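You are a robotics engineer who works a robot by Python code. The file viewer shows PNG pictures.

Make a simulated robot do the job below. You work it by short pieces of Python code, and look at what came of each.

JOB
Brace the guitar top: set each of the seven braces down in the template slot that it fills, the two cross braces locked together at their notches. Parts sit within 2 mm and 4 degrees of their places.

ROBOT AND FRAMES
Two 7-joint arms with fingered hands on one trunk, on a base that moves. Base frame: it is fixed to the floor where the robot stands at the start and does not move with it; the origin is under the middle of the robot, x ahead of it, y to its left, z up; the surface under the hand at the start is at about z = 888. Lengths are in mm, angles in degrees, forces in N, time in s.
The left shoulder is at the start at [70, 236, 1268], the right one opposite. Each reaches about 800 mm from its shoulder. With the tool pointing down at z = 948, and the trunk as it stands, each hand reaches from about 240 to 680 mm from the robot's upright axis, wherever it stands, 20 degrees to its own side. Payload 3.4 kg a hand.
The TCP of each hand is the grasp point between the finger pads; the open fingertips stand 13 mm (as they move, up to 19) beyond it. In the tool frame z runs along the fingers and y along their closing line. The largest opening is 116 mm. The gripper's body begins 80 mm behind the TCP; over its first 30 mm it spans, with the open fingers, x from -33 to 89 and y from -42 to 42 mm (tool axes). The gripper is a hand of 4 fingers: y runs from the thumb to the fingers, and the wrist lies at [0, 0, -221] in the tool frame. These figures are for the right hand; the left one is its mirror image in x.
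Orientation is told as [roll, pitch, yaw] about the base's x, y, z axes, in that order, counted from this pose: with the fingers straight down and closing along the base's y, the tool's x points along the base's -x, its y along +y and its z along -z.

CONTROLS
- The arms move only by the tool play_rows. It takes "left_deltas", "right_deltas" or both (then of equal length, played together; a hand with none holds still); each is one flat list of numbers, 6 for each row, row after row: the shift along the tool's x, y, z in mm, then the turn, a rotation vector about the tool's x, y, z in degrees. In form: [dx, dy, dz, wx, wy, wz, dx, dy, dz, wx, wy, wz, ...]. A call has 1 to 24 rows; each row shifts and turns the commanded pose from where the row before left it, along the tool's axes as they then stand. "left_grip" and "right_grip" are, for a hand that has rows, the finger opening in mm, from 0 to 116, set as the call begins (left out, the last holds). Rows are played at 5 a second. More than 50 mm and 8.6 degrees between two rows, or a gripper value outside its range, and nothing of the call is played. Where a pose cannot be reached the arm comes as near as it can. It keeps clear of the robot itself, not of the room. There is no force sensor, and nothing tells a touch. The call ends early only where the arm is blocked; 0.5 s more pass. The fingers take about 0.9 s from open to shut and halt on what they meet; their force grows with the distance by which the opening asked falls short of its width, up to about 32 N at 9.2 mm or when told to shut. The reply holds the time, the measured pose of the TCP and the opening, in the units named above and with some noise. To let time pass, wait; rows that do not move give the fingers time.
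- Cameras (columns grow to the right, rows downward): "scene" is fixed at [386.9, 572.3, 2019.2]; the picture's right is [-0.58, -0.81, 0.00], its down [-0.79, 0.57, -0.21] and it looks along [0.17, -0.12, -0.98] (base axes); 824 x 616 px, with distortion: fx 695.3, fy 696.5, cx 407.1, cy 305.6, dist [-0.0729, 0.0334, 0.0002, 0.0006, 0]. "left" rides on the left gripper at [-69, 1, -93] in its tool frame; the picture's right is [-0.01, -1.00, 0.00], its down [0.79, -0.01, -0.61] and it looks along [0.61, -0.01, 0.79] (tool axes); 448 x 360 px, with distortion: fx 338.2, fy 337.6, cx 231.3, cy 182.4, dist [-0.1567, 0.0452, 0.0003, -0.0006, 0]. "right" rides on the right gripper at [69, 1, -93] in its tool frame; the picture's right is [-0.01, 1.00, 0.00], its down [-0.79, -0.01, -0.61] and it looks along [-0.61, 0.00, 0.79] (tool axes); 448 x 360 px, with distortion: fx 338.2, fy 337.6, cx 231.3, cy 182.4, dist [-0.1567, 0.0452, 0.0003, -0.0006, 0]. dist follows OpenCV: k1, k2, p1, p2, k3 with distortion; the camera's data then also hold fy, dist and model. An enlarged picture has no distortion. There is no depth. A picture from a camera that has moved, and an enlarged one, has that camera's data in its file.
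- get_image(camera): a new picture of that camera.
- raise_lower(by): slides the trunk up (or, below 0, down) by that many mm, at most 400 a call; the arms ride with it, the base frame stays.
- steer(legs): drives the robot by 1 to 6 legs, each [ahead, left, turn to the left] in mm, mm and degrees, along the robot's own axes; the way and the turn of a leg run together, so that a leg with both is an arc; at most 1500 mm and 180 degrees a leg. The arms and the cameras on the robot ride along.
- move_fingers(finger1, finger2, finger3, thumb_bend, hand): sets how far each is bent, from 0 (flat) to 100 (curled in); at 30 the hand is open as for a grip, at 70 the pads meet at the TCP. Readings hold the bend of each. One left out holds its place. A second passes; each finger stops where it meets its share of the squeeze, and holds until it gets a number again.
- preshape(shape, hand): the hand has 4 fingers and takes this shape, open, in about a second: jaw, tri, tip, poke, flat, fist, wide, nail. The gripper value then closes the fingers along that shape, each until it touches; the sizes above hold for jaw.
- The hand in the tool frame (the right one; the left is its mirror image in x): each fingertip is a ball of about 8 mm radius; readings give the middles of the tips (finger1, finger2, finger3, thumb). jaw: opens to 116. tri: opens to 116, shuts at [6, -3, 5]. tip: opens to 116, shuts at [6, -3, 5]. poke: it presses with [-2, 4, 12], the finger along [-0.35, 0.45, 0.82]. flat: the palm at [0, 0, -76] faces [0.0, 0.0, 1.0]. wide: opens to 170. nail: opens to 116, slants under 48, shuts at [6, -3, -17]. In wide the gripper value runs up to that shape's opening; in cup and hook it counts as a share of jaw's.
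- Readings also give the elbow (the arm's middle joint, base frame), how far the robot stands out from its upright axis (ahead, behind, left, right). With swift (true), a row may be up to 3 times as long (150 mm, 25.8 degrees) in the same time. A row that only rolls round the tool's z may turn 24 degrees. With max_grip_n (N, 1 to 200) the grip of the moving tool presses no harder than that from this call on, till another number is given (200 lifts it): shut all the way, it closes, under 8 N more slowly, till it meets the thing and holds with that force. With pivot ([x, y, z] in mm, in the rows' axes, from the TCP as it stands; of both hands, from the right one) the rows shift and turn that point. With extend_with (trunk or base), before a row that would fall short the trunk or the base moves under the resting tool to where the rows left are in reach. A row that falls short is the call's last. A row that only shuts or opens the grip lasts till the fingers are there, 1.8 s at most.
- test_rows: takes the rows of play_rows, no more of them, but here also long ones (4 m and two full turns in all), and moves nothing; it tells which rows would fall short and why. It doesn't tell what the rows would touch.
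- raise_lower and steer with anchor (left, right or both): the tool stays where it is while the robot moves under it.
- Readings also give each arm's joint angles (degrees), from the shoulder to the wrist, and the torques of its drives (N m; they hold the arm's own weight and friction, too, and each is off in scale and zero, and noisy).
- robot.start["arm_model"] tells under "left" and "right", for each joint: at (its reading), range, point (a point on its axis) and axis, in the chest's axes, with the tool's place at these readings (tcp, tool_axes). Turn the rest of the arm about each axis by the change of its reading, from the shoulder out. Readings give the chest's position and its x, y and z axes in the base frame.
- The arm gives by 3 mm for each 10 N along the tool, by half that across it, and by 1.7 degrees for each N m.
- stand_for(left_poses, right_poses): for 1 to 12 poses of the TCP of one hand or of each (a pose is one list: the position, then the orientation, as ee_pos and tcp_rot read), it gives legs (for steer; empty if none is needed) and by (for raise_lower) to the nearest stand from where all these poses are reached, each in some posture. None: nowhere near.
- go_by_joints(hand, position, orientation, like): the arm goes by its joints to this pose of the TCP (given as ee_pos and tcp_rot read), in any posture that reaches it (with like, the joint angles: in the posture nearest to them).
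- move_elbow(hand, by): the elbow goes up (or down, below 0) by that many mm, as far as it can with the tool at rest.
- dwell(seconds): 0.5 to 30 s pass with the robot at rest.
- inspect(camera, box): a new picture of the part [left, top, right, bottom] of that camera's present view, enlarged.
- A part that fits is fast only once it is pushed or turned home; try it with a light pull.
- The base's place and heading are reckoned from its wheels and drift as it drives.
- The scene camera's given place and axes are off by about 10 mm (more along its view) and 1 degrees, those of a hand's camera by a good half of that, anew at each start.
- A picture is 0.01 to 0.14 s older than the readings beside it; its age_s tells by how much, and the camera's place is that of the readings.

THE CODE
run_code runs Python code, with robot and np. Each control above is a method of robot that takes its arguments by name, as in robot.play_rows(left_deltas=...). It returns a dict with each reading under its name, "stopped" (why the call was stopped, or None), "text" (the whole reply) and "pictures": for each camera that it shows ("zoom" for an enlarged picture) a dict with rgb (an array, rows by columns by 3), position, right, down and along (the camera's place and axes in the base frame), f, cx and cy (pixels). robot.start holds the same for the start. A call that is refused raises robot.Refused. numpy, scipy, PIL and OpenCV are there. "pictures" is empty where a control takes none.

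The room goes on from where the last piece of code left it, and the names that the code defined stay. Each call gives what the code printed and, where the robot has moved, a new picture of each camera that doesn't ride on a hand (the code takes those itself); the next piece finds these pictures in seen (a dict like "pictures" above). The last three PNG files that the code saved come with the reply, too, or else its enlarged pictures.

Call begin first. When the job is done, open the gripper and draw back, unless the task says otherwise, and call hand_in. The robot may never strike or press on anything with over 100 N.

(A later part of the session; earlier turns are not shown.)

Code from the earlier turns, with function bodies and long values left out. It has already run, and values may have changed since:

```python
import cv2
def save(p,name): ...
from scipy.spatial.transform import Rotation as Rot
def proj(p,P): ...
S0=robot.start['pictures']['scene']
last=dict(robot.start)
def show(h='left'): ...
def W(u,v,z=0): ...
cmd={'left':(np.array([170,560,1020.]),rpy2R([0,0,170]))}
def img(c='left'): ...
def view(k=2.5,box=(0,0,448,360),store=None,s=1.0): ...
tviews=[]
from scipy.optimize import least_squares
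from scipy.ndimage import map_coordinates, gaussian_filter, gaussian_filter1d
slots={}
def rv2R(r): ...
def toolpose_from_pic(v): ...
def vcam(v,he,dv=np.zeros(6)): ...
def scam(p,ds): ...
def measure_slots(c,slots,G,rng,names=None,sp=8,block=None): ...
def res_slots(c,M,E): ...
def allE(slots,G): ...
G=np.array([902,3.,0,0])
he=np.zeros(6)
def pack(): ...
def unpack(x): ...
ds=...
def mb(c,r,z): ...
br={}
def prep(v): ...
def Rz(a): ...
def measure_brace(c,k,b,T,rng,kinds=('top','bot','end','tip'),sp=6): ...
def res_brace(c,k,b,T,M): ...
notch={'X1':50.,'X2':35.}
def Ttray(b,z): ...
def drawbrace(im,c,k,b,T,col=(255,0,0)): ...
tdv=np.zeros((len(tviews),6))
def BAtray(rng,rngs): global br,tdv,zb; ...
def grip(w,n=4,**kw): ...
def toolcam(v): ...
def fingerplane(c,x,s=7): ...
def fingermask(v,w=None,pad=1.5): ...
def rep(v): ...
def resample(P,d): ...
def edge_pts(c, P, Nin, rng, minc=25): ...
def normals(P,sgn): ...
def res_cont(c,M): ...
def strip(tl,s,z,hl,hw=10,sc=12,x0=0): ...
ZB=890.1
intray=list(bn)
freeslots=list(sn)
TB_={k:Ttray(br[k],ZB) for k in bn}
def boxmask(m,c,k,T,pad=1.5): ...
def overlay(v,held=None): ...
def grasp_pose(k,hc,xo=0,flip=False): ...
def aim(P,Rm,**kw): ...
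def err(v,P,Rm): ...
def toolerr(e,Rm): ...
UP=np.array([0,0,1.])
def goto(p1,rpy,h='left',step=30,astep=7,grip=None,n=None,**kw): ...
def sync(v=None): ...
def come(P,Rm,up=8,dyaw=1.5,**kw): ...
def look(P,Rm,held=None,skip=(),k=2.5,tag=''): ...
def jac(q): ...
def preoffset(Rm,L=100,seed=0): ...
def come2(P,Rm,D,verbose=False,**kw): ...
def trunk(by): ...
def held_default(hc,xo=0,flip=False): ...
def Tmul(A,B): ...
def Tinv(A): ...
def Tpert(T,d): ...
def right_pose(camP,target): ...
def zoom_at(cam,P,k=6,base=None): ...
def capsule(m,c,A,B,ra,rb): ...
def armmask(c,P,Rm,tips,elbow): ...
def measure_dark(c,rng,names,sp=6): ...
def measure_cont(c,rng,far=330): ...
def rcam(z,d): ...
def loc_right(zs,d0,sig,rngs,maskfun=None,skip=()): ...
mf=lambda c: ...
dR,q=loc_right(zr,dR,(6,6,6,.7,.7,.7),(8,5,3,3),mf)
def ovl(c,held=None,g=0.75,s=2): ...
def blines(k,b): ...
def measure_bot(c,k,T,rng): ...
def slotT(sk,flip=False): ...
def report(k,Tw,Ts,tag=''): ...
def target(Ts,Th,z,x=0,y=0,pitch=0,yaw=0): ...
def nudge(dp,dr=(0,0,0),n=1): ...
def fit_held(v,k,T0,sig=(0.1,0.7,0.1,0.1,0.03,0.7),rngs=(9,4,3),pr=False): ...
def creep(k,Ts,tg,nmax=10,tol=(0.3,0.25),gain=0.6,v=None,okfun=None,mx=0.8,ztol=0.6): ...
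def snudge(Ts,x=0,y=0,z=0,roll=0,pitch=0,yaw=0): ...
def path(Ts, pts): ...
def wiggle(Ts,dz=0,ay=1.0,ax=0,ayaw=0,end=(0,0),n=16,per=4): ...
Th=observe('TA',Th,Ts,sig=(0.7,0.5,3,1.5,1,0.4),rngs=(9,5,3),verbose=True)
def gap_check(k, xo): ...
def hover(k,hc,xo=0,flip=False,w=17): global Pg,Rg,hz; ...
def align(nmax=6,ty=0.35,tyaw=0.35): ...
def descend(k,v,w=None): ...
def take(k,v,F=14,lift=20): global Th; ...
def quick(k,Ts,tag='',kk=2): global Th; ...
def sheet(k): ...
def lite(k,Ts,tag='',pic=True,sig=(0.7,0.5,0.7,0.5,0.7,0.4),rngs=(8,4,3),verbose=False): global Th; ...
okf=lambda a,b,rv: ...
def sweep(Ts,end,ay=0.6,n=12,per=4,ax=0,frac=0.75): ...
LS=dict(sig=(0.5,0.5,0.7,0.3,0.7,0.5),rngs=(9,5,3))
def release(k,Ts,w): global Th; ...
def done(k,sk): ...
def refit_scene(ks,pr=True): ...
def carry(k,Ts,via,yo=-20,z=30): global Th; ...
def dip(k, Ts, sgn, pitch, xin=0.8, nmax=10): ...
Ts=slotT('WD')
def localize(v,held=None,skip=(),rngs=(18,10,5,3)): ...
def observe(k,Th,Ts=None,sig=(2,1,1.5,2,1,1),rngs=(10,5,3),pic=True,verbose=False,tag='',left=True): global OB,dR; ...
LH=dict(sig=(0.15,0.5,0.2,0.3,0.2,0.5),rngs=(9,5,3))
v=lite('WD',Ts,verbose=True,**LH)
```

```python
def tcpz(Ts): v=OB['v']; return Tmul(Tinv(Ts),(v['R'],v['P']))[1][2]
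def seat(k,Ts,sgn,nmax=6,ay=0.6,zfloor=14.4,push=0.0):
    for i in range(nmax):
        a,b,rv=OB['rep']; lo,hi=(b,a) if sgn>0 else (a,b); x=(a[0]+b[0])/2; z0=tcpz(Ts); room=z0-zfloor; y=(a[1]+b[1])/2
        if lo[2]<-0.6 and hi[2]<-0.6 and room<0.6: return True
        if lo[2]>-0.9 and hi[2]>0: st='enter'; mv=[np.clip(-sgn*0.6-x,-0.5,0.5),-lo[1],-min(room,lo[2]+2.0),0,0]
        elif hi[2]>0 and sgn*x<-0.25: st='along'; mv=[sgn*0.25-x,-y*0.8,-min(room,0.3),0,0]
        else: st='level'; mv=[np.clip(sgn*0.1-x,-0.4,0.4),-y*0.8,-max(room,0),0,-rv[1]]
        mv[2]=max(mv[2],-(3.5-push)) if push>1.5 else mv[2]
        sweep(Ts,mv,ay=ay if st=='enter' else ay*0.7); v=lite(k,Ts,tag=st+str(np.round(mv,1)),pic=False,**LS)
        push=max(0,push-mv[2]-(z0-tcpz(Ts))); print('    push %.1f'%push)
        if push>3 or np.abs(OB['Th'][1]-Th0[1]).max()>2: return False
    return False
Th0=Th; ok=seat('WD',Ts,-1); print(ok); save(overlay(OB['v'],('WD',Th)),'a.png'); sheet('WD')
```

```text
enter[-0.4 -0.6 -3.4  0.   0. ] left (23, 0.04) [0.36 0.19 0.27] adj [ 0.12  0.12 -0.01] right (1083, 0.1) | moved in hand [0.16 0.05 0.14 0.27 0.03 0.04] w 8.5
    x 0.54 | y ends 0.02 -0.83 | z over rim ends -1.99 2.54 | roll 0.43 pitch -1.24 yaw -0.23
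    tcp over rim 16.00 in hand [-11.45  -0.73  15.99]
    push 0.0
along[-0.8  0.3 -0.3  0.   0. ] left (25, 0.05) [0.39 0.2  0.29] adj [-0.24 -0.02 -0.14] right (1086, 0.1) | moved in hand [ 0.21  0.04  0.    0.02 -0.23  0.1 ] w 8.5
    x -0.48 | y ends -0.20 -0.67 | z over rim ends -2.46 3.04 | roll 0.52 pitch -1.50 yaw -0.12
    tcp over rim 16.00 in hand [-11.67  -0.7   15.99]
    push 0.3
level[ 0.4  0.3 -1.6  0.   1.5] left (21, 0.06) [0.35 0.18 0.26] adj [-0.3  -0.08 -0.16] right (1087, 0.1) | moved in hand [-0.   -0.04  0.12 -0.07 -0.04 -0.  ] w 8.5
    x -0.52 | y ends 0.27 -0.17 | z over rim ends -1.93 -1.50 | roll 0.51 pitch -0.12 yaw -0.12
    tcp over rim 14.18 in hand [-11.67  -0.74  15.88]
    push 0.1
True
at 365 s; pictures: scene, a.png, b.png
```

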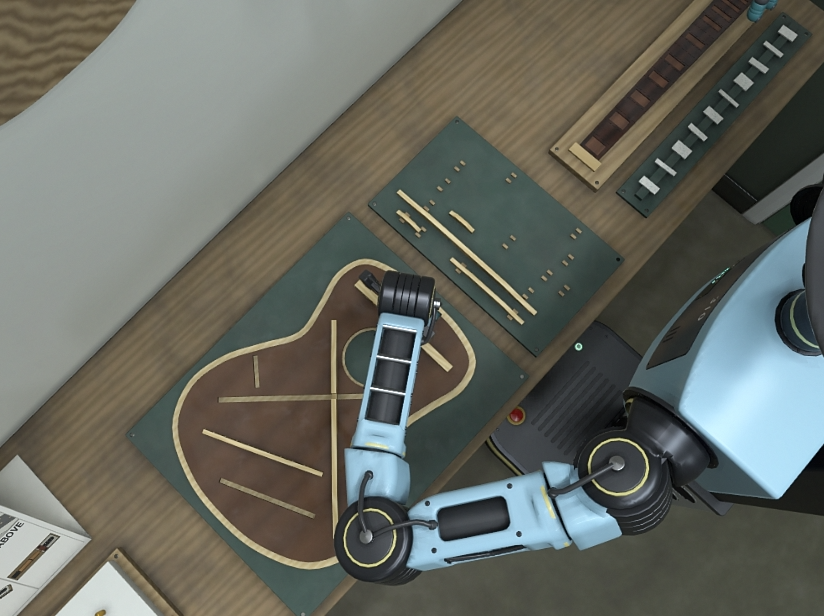

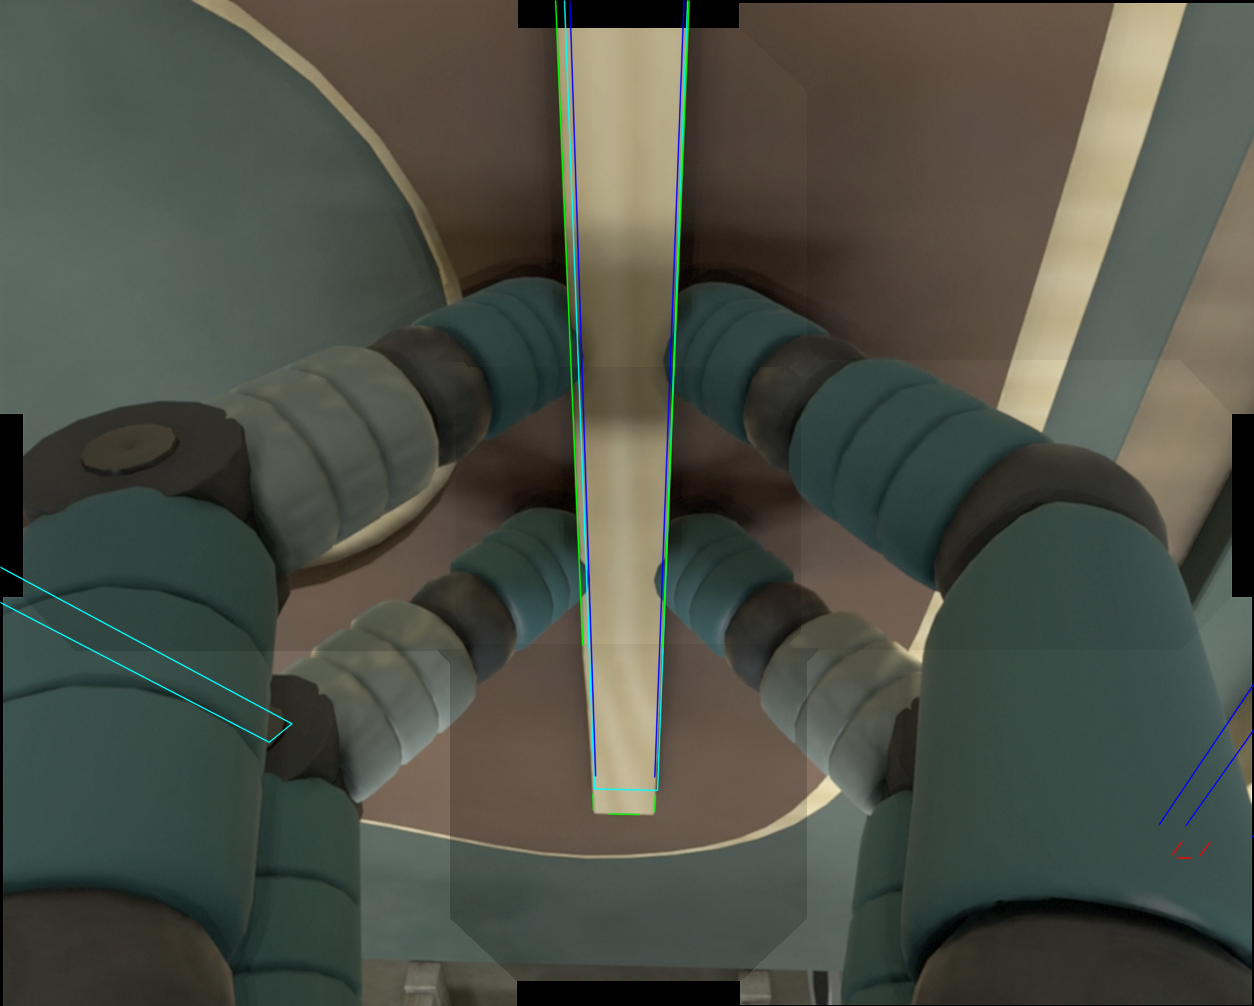

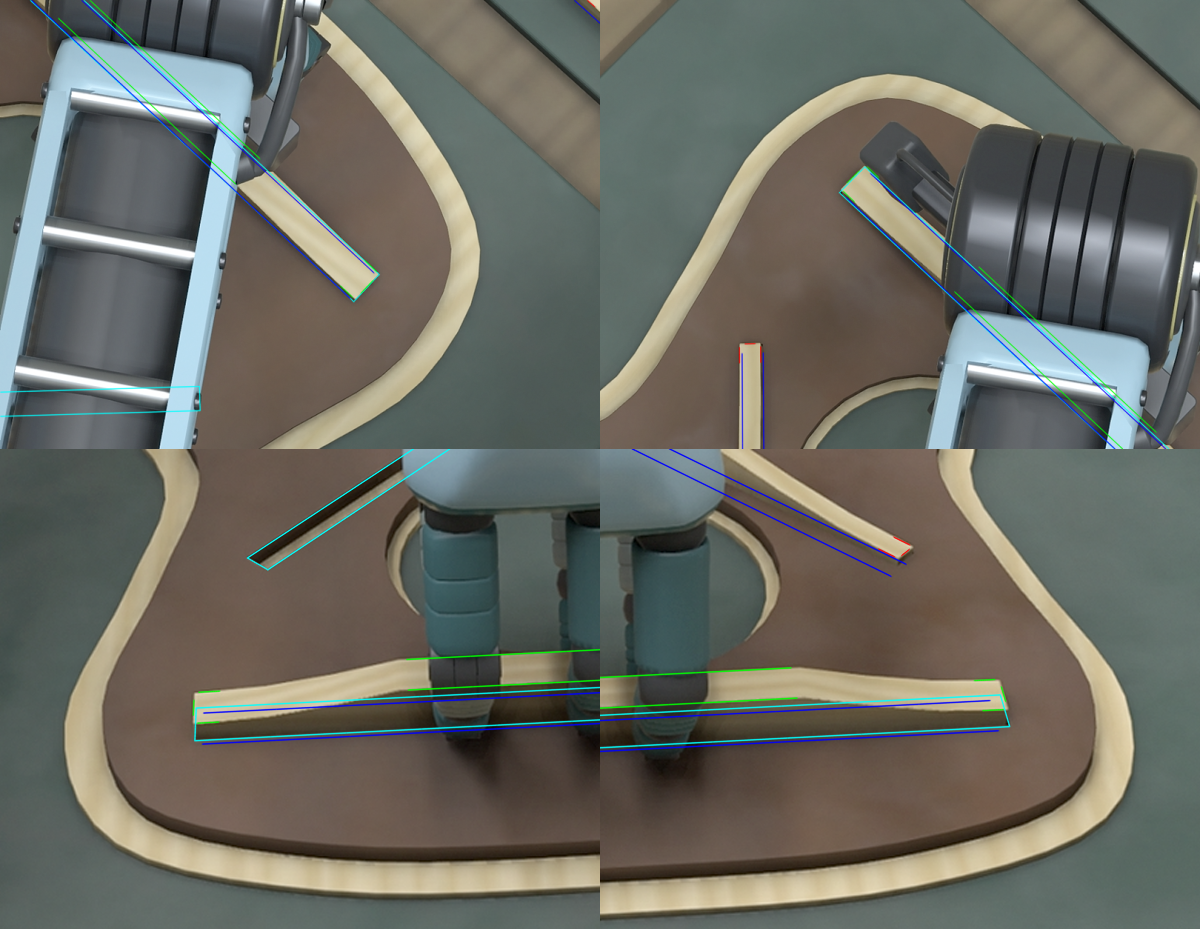

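```python
v=release('WD',Ts,16)
a,b,rv=v['rp']
def cross(s1,s2):
    d1=Rz(s1[2])[:2,0];d2=Rz(s2[2])[:2,0]; return np.linalg.solve(np.c_[d1,-d2],s2[:2]-s1[:2])
t=cross(slots['X1'],slots['X2']); print(t); notch['X1'],notch['X2']=t
if max(a[2],b[2])<-4.3:
    done('WD','WD')
    goto([600,420,985],[0,0,100],step=25); sync()
    v=hover('X2',12.5,notch['X2'],flip=True,w=17); save(overlay(v),'c.png'); print(hz); show()
    refit_scene(['WD'])
```

```text
15.1
 left (34, 0.06) [0.09 0.05 0.08] adj [-0.02 -0.05 -0.13] right (1077, 0.11) | moved in hand [-0.19  0.33  0.    0.07 -0.08 -0.06] w 14.1
   L [(('top', -1), 29, 0.0), (('end', -1), 3, 0.04), (('tip', -1, -1), 3, 0.11), (('top', 1), 26, -0.05), (('tip', 1, -1), 3, 0.03)]
    [(('end', -1), 3, -0.03), (('tip', -1, -1), 3, -0.17), (('tip', 1, -1), 2, 0.23)]
    [(('tip', 1, 1), 1, 0.09)]
    [(('top', -1), 5, 0.1), (('end', -1), 3, 0.05), (('tip', -1, -1), 3, 0.08), (('top', 1), 4, 0.17), (('tip', 1, -1), 3, 0.01)]
    [(('top', -1), 8, -0.07), (('tip', -1, 1), 3, -0.13), (('top', 1), 8, -0.08), (('end', 1), 3, 0.01), (('tip', 1, 1), 3, -0.26)]
    x -0.47 | y ends 0.46 0.36 | z over rim ends -4.96 -4.59 | roll 0.12 pitch -0.10 yaw -0.03
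    tcp over rim 14.39 in hand [-11.6   -0.48  19.16]
[47.58155826 32.61356537]
0 err(tool) [ 0.6   0.33 -0.93 -0.21 -0.08  0.1 ] (109, 0.14) dv [-0.83  0.03 -0.87  0.01 -0.07 -0.09] sd [0.03 0.02 0.06]
16.5327796687194
left [644.5, 312.5, 925.6] [0.2, -0.2, -168.9] w 16.2 j [58.2, 24.9, -73.3, 93.2, -118.4, 93.2, 153.3] elbow [437.1, 539.6, 1145.9] t 380.8
WD shift [0.02 0.01 0.02] 21 0.148
    x -0.47 | y ends 0.41 0.38 | z over rim ends -5.00 -5.00 | roll 0.00 pitch 0.00 yaw -0.01
at 381 s; pictures: scene, a.png, b.png, c.png
```

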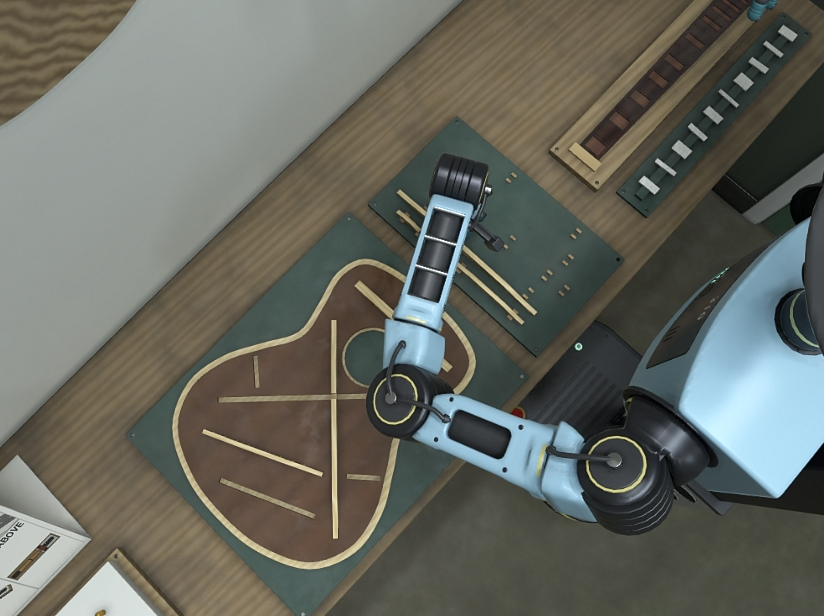

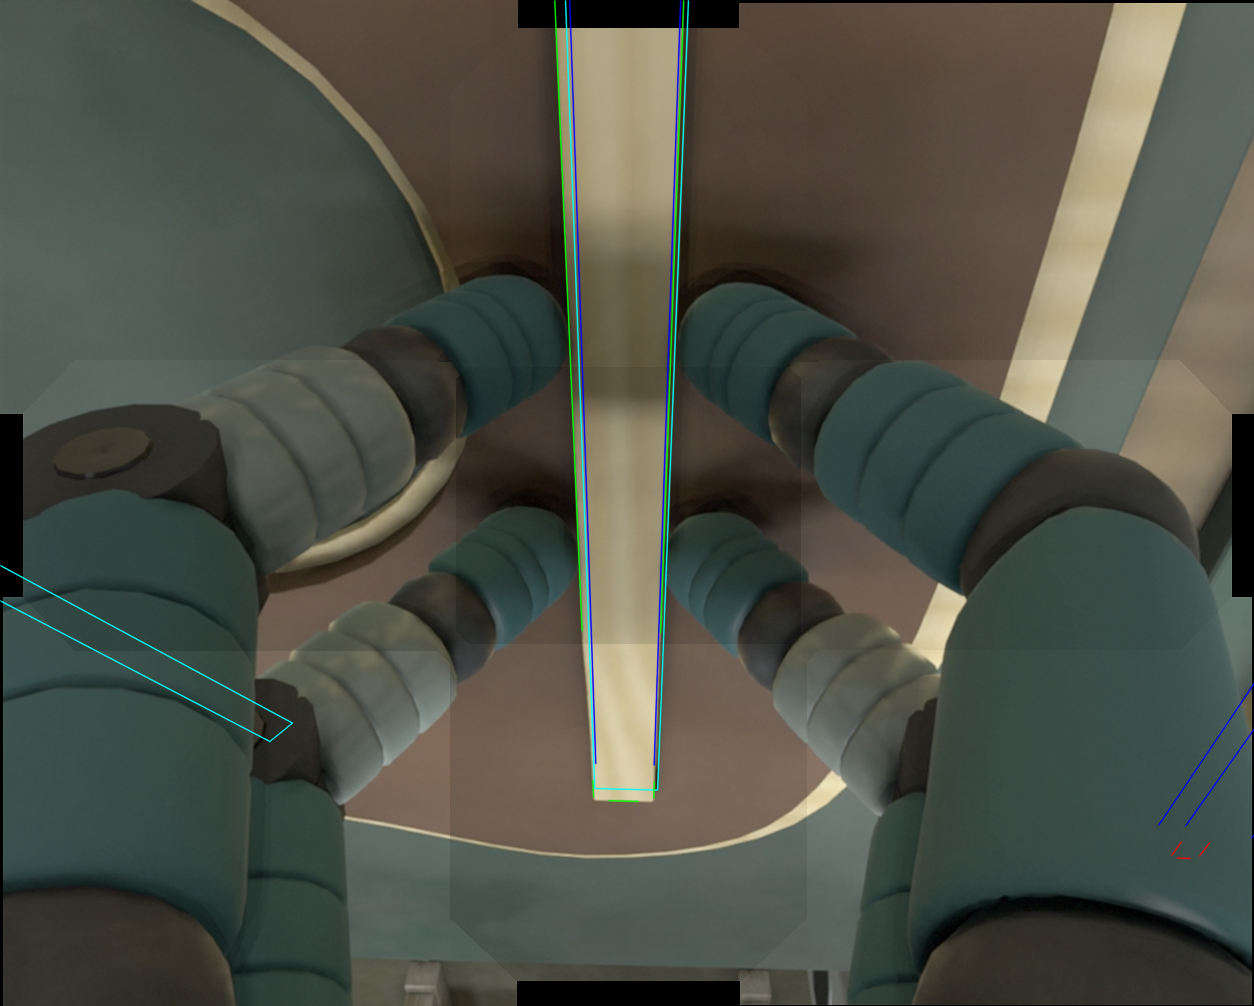

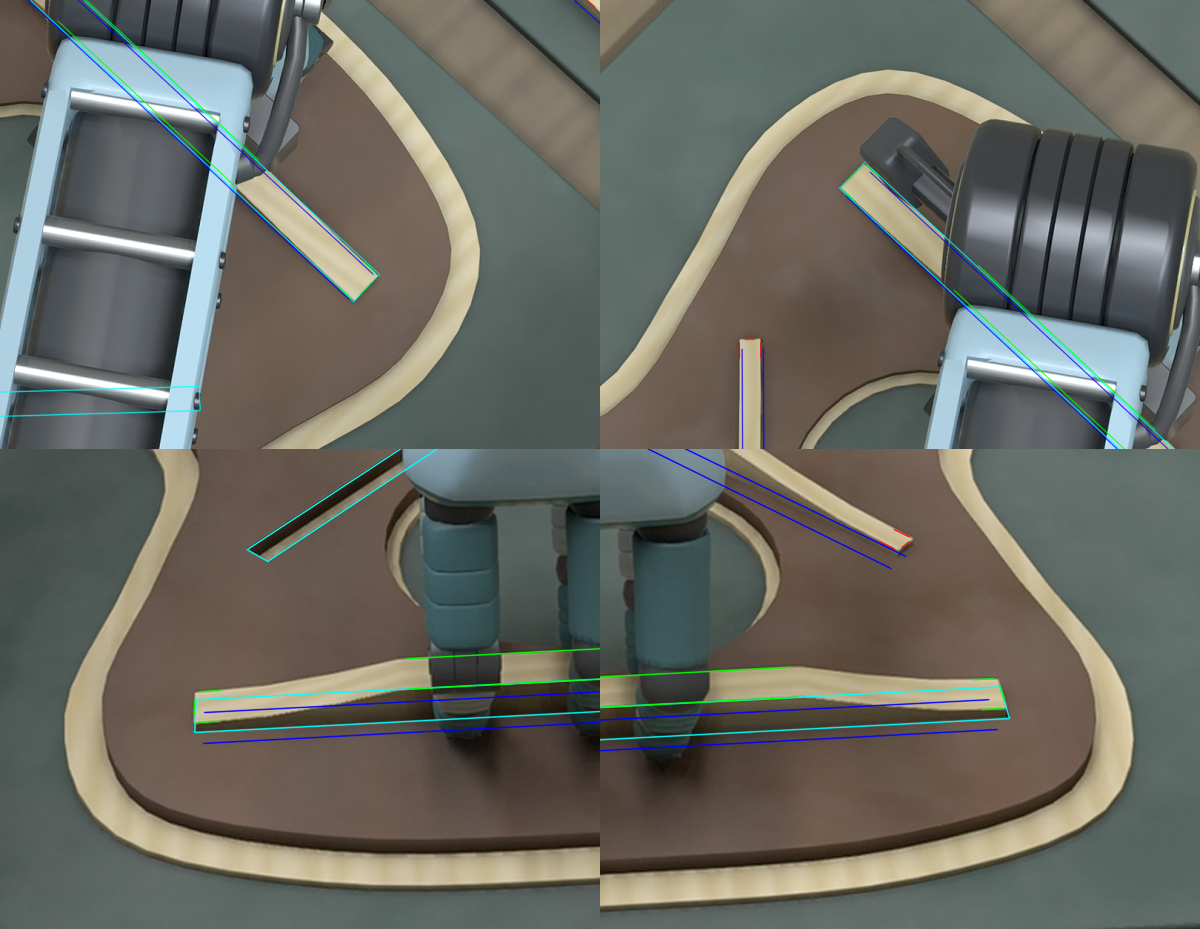

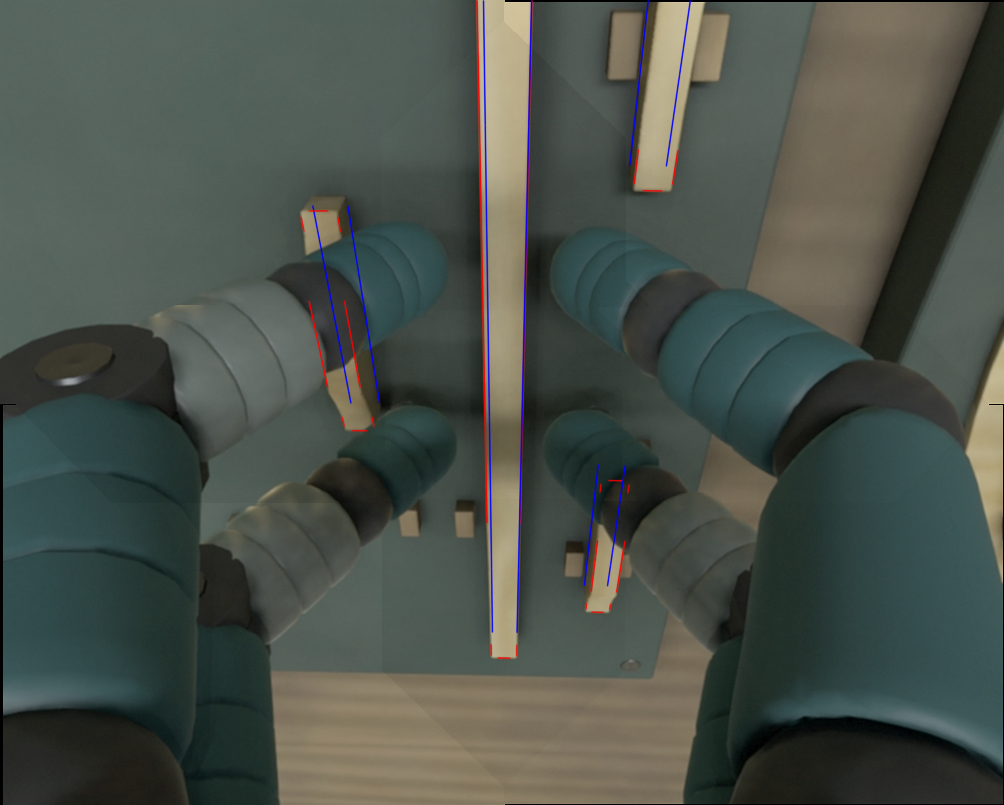

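```python
v=descend('X2',v,13)
if abs(v['e'][1])<0.8 and abs(v['e'][2])<0.7: v=take('X2',v)
else: save(overlay(v),'a.png')
```

```text
down err(tool) [ 0.82  0.48  0.18 -0.16 -0.08  0.09] (99, 0.12) dv [-0.52 -0.2  -0.65  0.04 -0.08 -0.1 ] sd [0.04 0.01 0.06]
closed 5.7 [[-19.0, 9.4, 4.2], [19.0, 8.5, 3.7], [19.8, -8.6, 3.8], [-18.6, -9.2, 3.7]] [70.0, 69.0, 69.0, 68.0]
held d [-0.58 -0.46  1.58  0.04  0.26 -0.1 ] [(('top', -1), 29), (('tip', -1, 1), 3), (('top', 1), 30), (('end', 1), 3), (('tip', 1, 1), 3)] (68, 0.22)
5.7 [-34.    -0.8   14.98] [-782.0, 158.0]
at 388 s; pictures: scene, a.png
```

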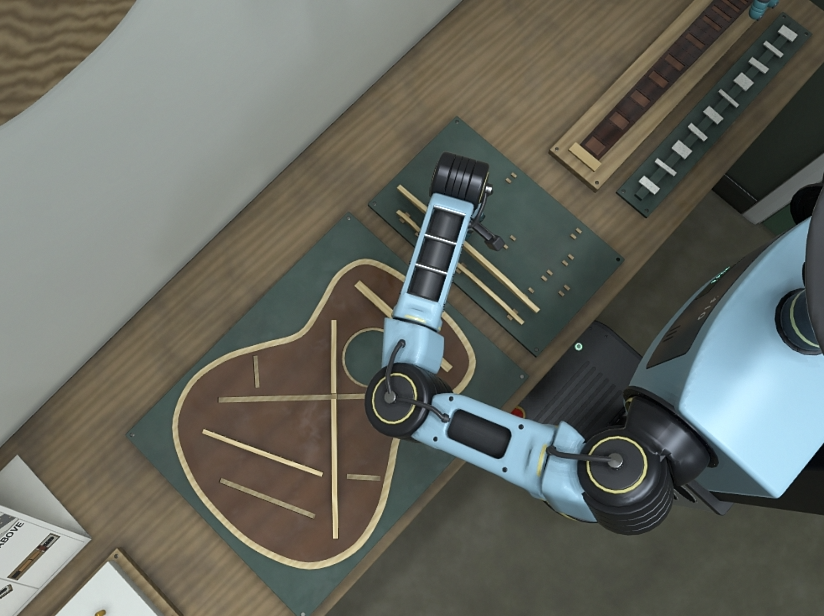

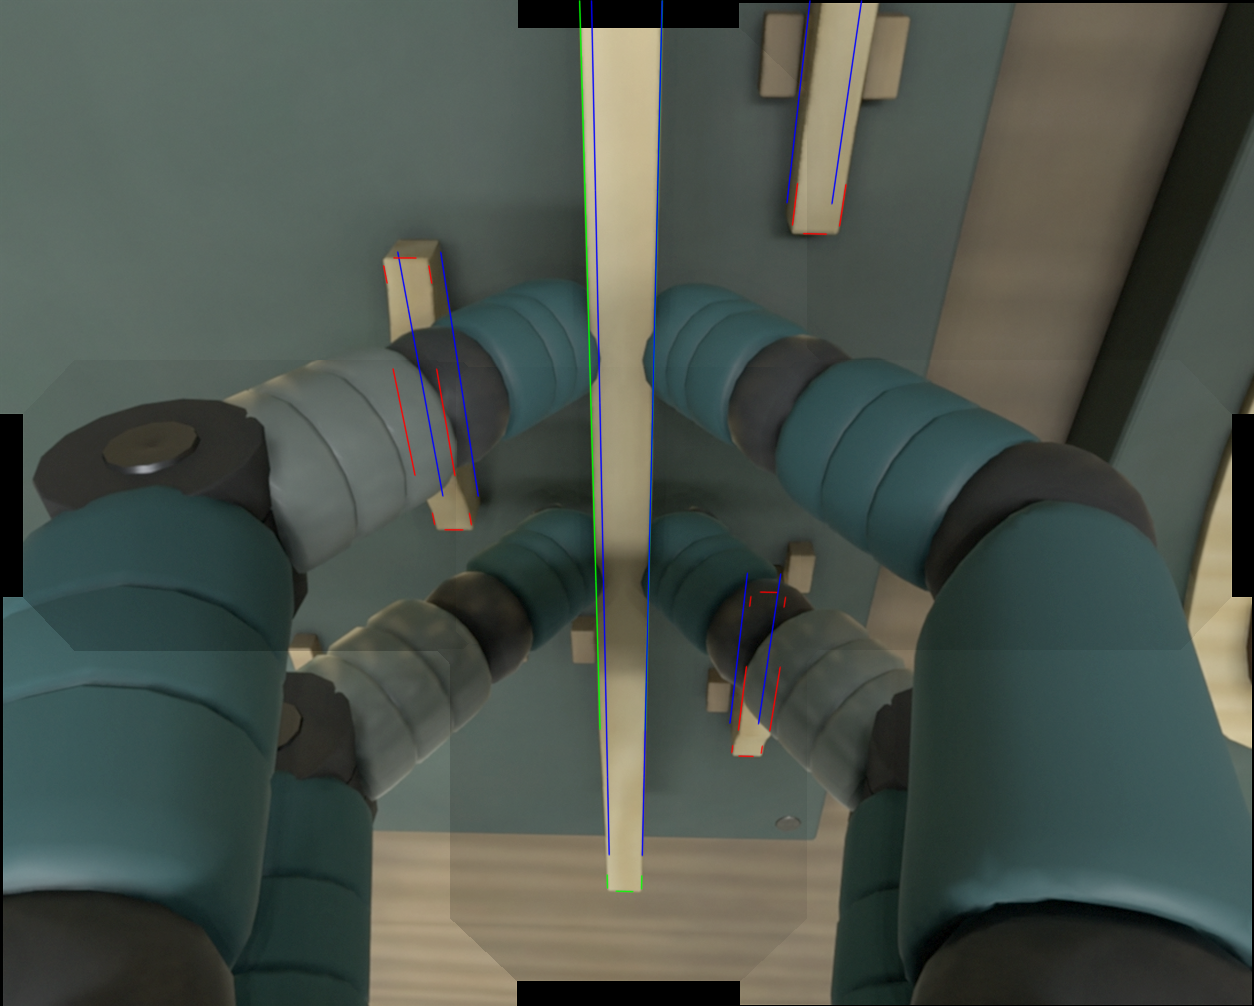

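```python
Ts=slotT('X2'); v=carry('X2',Ts,[([610,450,980],[0,0,130])],yo=-20,z=35)
print(Rot.from_matrix(np.diag([1,-1,-1])@Th[0]).as_rotvec(degrees=True).round(2))
```

```text
left [517.4, 633.6, 957.2] [0.1, 0.4, 56.0] w 6.2 j [55.4, 85.6, -70.9, 110.8, -97.7, 76.7, -19.2] elbow [225.8, 681.8, 1252.5] t 397.4
held d [ 0.54  0.53 -0.24  0.01 -0.37 -0.79] [(('top', -1), 34), (('tip', -1, 1), 3), (('top', 1), 34), (('end', 1), 3), (('tip', 1, 1), 3)] (77, 0.12)
 left (145, 0.14) [0.02 0.02 0.03] adj [-0.03  0.01 -0.02] right (1447, 0.18) | moved in hand [ 0.6   0.15 -0.63  0.58 -0.13 -0.01] w 6.2
   L [(('top', -1), 33, 0.02), (('tip', -1, 1), 3, -0.44), (('top', 1), 33, -0.15), (('end', 1), 3, -0.0), (('tip', 1, 1), 3, 0.02)]
    [(('top', -1), 1, 0.02), (('end', -1), 3, -1.28), (('tip', -1, -1), 3, 0.33), (('tip', 1, -1), 3, 0.45)]
    [(('top', -1), 3, -0.12), (('top', 1), 4, 0.21)]
    [(('top', -1), 2, -0.6), (('tip', -1, 1), 3, 0.01), (('top', 1), 4, -0.08), (('end', 1), 3, 0.1), (('tip', 1, 1), 3, -0.09)]
    [(('top', -1), 4, 0.38), (('end', -1), 3, -0.63), (('tip', -1, -1), 3, 0.12), (('top', 1), 12, 0.2), (('tip', 1, -1), 3, 0.21), (('bot', 1), 36, -0.21)]
    [(('top', -1), 4, 0.14), (('end', -1), 3, -0.68), (('tip', -1, -1), 3, 0.02), (('top', 1), 12, 0.01), (('tip', 1, -1), 3, 0.15), (('bot', 1), 56, -0.17)]
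    [(('tip', -1, 1), 3, -0.55), (('end', 1), 3, 0.16), (('tip', 1, 1), 3, -0.09), (('bot', 1), 25, 0.0)]
    x 2.83 | y ends -16.43 -21.31 | z over rim ends 33.33 36.74 | roll 0.74 pitch -0.63 yaw -0.88
    tcp over rim 51.06 in hand [-32.85  -1.48  15.85]
[ 0.79 -0.31 -0.8 ]
at 399 s; pictures: scene, a.png, b.png
```

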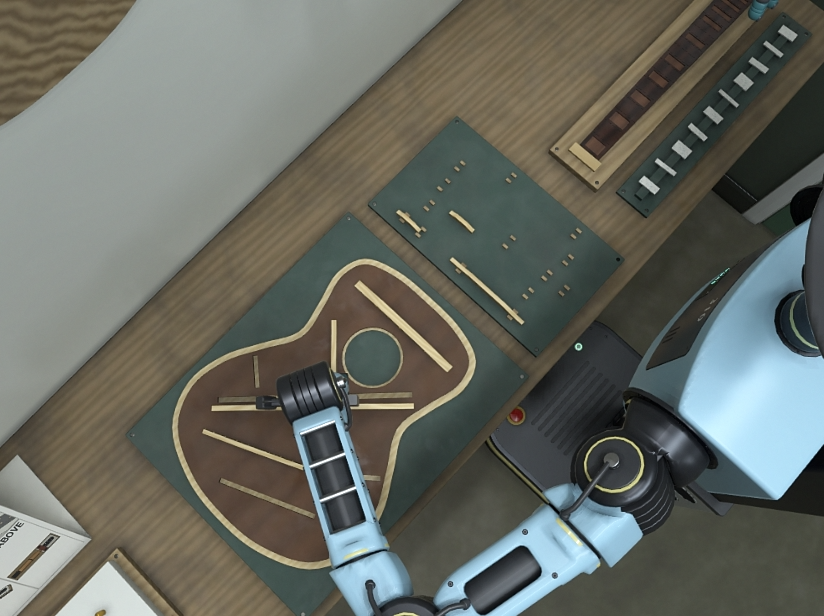

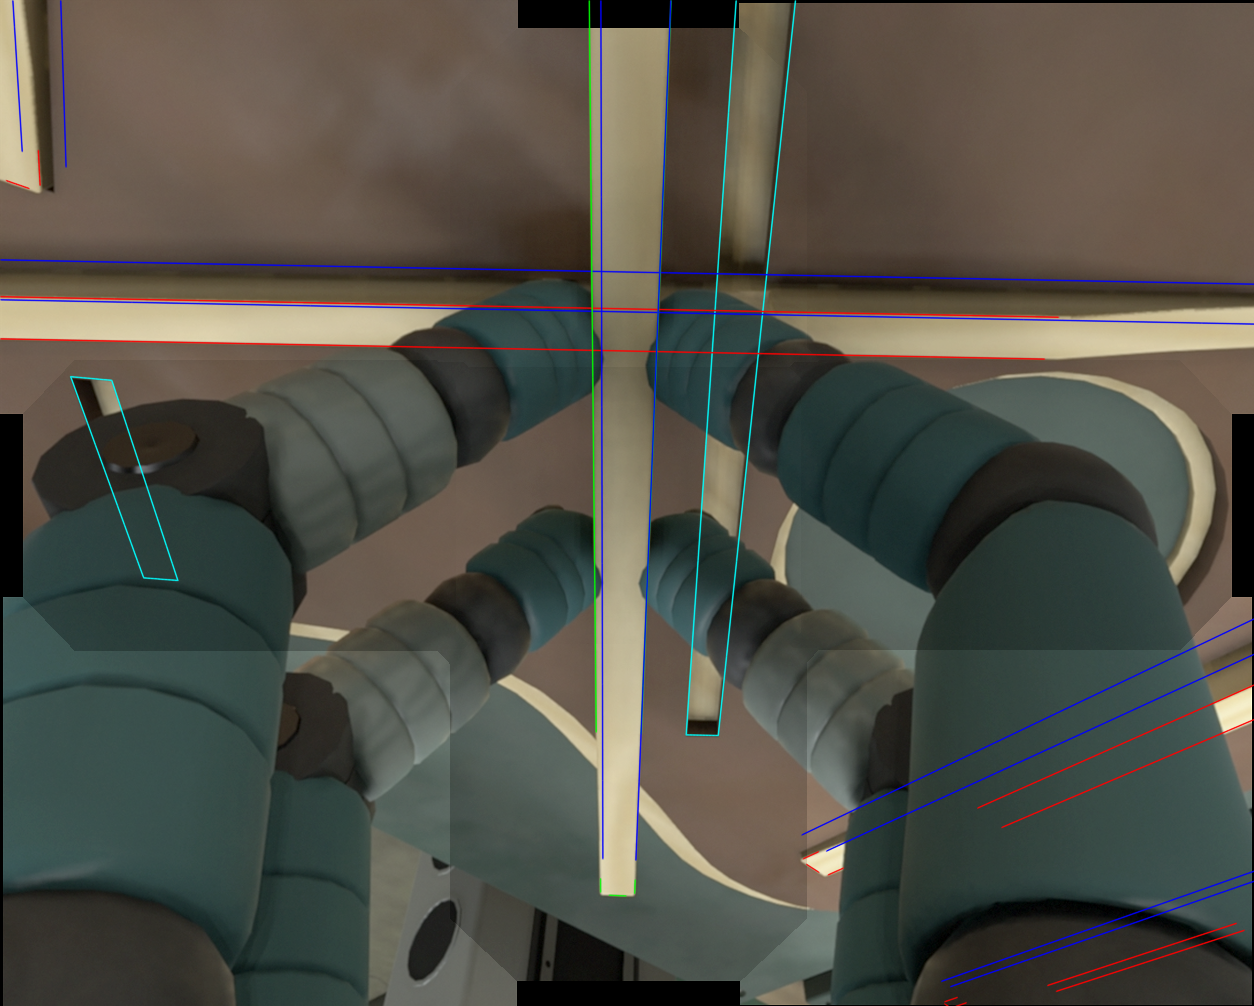

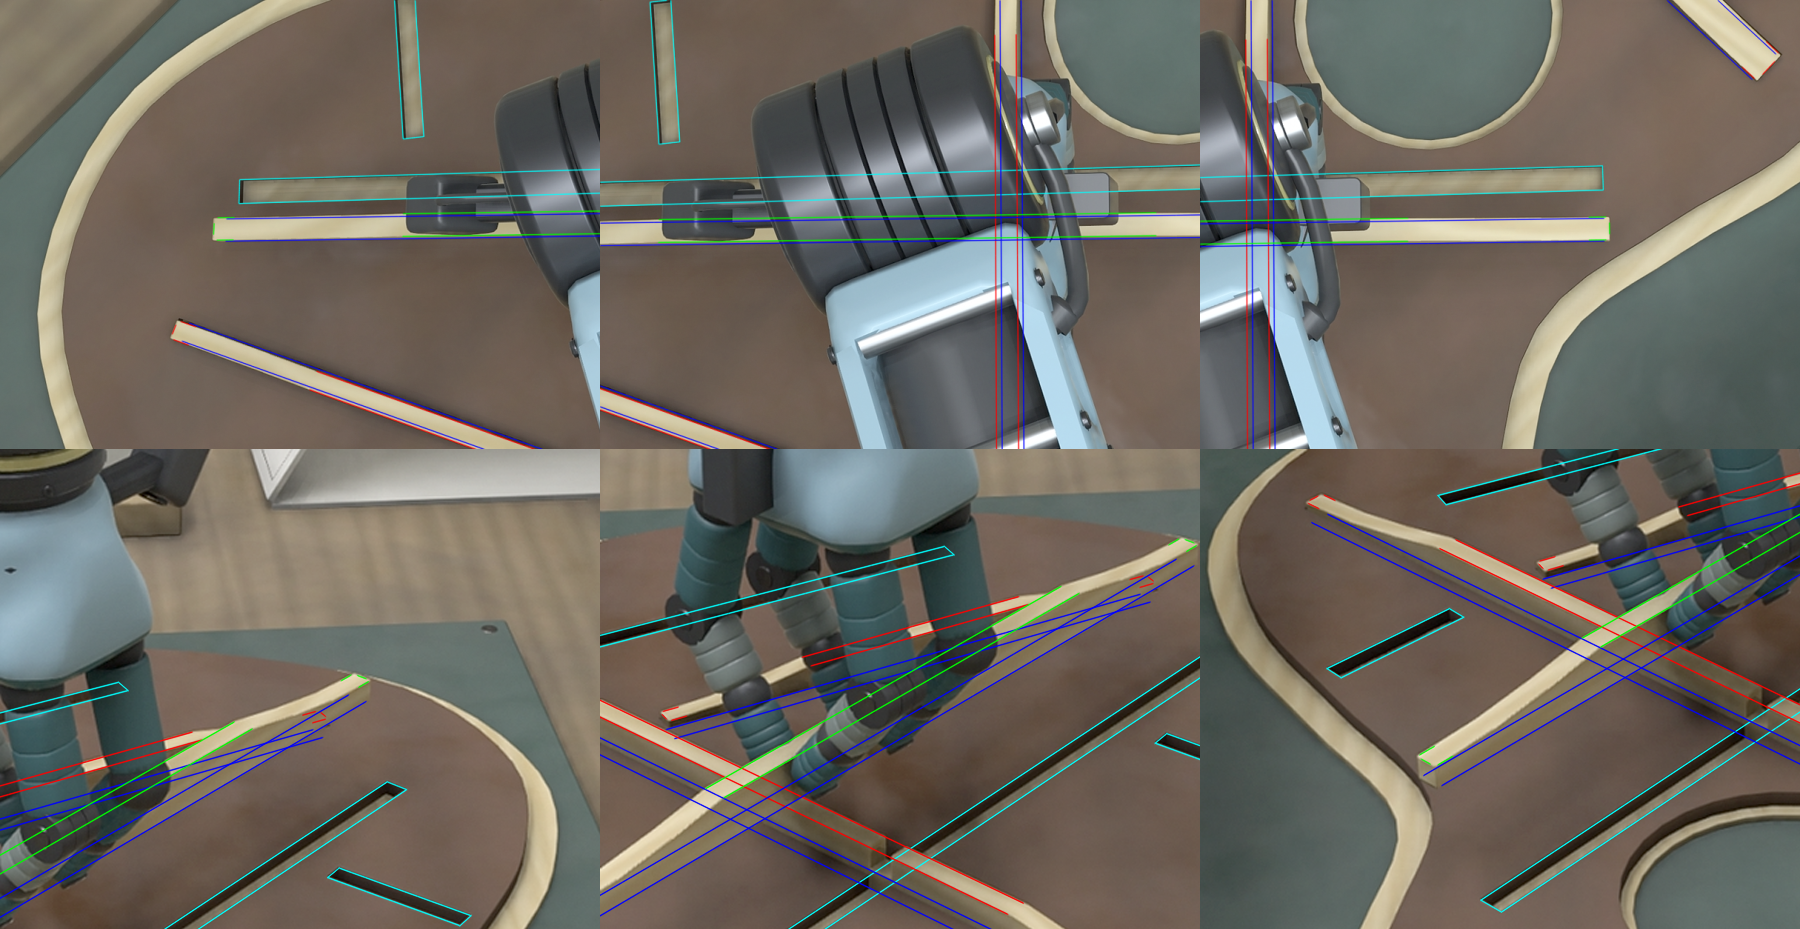

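```python
def profile(c,T,xs,y,z): 
    P=np.c_[xs,np.full_like(xs,y),np.full_like(xs,z)]@T[0].T+T[1]; uv=proj(c,P); return map_coordinates(c['g'],[uv[:,1],uv[:,0]],order=1,cval=np.nan)
ims=[]
for k,i,j in(('X1',3,1),('X1',5,1),('X2',3,1),('X2',4,1)):
    c=vcam(tviews[i],he,tdv[i]); T=Ttray(br[k],ZB); xs=notch[k]+np.arange(-12,12,1/16); zs=np.arange(18,-2,-1/16); Xg,Zg=np.meshgrid(xs,zs)
    uv=proj(c,np.stack([Xg,np.full_like(Xg,4.0),Zg],-1)@T[0].T+T[1]).astype(np.float32)
    im=cv2.remap((255*(c['rgb']/255.)**0.6).astype(np.uint8),uv[...,0],uv[...,1],cv2.INTER_CUBIC)
    for x in(-4.4,0,4.4): im[::6,int((12+x)*16)]=(255,0,0)
    for z in(0,8,16): im[int((18-z)*16),::6]=(255,0,0)
    ims.append(im)
save(np.hstack(ims),'c.png')
def crossoff(a,b): u=(notch['X2']+br['X2'][3]/2)/br['X2'][3]; return a*(1-u)+b*u
tg=dict(z=12.5,y=0.15)
P,Rm=target(Ts,Th,**tg); goto(P+UP*8,Rm,step=8); v=quick('X2',Ts); P,Rm=target(Ts,Th,**tg); goto(P+UP*1,Rm,step=3)
def okf(a,b,rv): c=crossoff(a,b); return abs(c[0]-0.05)<0.3 and abs(c[1]-0.2)<0.3 and abs(rv[2])<0.3 and abs(rv[1])<0.4
v,ok=creep('X2',Ts,tg,8,okfun=okf,gain=0.5); print(ok)
v=lite('X2',Ts,verbose=True,**LH); print(crossoff(*v['rp'][:2]))
```

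```text
(47, 0.09) sd0.15 hd[-0.55 0.60](76, 0.37) x -1.02 | y ends -1.03 -0.00 | z over rim ends 19.89 19.01 | roll -0.40 pitch 0.16 yaw 0.19
0 (46, 0.12) sd0.15 hd[-0.01 0.03](77, 0.35) x 0.35 | y ends -1.38 0.25 | z over rim ends 14.15 13.81 | roll 0.16 pitch 0.06 yaw 0.30
1 (48, 0.1) sd0.14 hd[-0.00 -0.00](76, 0.32) x -0.55 | y ends -1.81 -0.21 | z over rim ends 13.36 13.11 | roll 0.16 pitch 0.05 yaw 0.29
2 (47, 0.1) sd0.16 hd[0.04 -0.01](76, 0.37) x 0.58 | y ends 1.24 -0.20 | z over rim ends 12.66 12.70 | roll 0.09 pitch -0.01 yaw -0.26
3 (47, 0.09) sd0.14 hd[0.03 -0.05](76, 0.3) x 0.60 | y ends -0.96 0.23 | z over rim ends 12.74 13.16 | roll 0.06 pitch -0.08 yaw 0.22
4 (48, 0.11) sd0.14 hd[0.04 -0.02](76, 0.36) x -0.20 | y ends -0.32 0.72 | z over rim ends 11.86 12.42 | roll 0.06 pitch -0.10 yaw 0.19
True
 left (50, 0.11) [0.14 0.09 0.15] adj [-2.97 -2.61 -5.82] right (1351, 0.18) | moved in hand [-5.04  3.67  6.15 12.17  1.42 -0.25] w 6.3
   L [(('top', -1), 29, 0.01), (('top', 1), 32, -0.05), (('end', 1), 3, 1.89)]
    [(('top', -1), 3, 0.23), (('end', -1), 3, -0.11), (('top', 1), 2, 0.01)]
    [(('top', -1), 3, -0.03), (('top', 1), 2, -0.09)]
    [(('tip', -1, 1), 3, -0.12), (('end', 1), 3, 1.27), (('tip', 1, 1), 3, -0.13)]
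    [(('end', -1), 2, -1.57), (('top', 1), 10, 0.13), (('bot', 1), 29, -0.1)]
    [(('end', -1), 2, -1.51), (('top', 1), 14, 0.11), (('bot', 1), 59, -0.07)]
    [(('top', 1), 4, -1.12), (('end', 1), 3, -1.37), (('tip', 1, 1), 3, -1.38), (('bot', 1), 33, 0.03)]
    x -1.26 | y ends 3.97 2.73 | z over rim ends 12.35 11.18 | roll 13.08 pitch 0.19 yaw -0.25
    tcp over rim 22.05 in hand [-37.95  -4.63   9.69]
[-1.25619845  3.22071681 11.64701082]
at 407 s; pictures: scene, c.png, a.png, b.png
```

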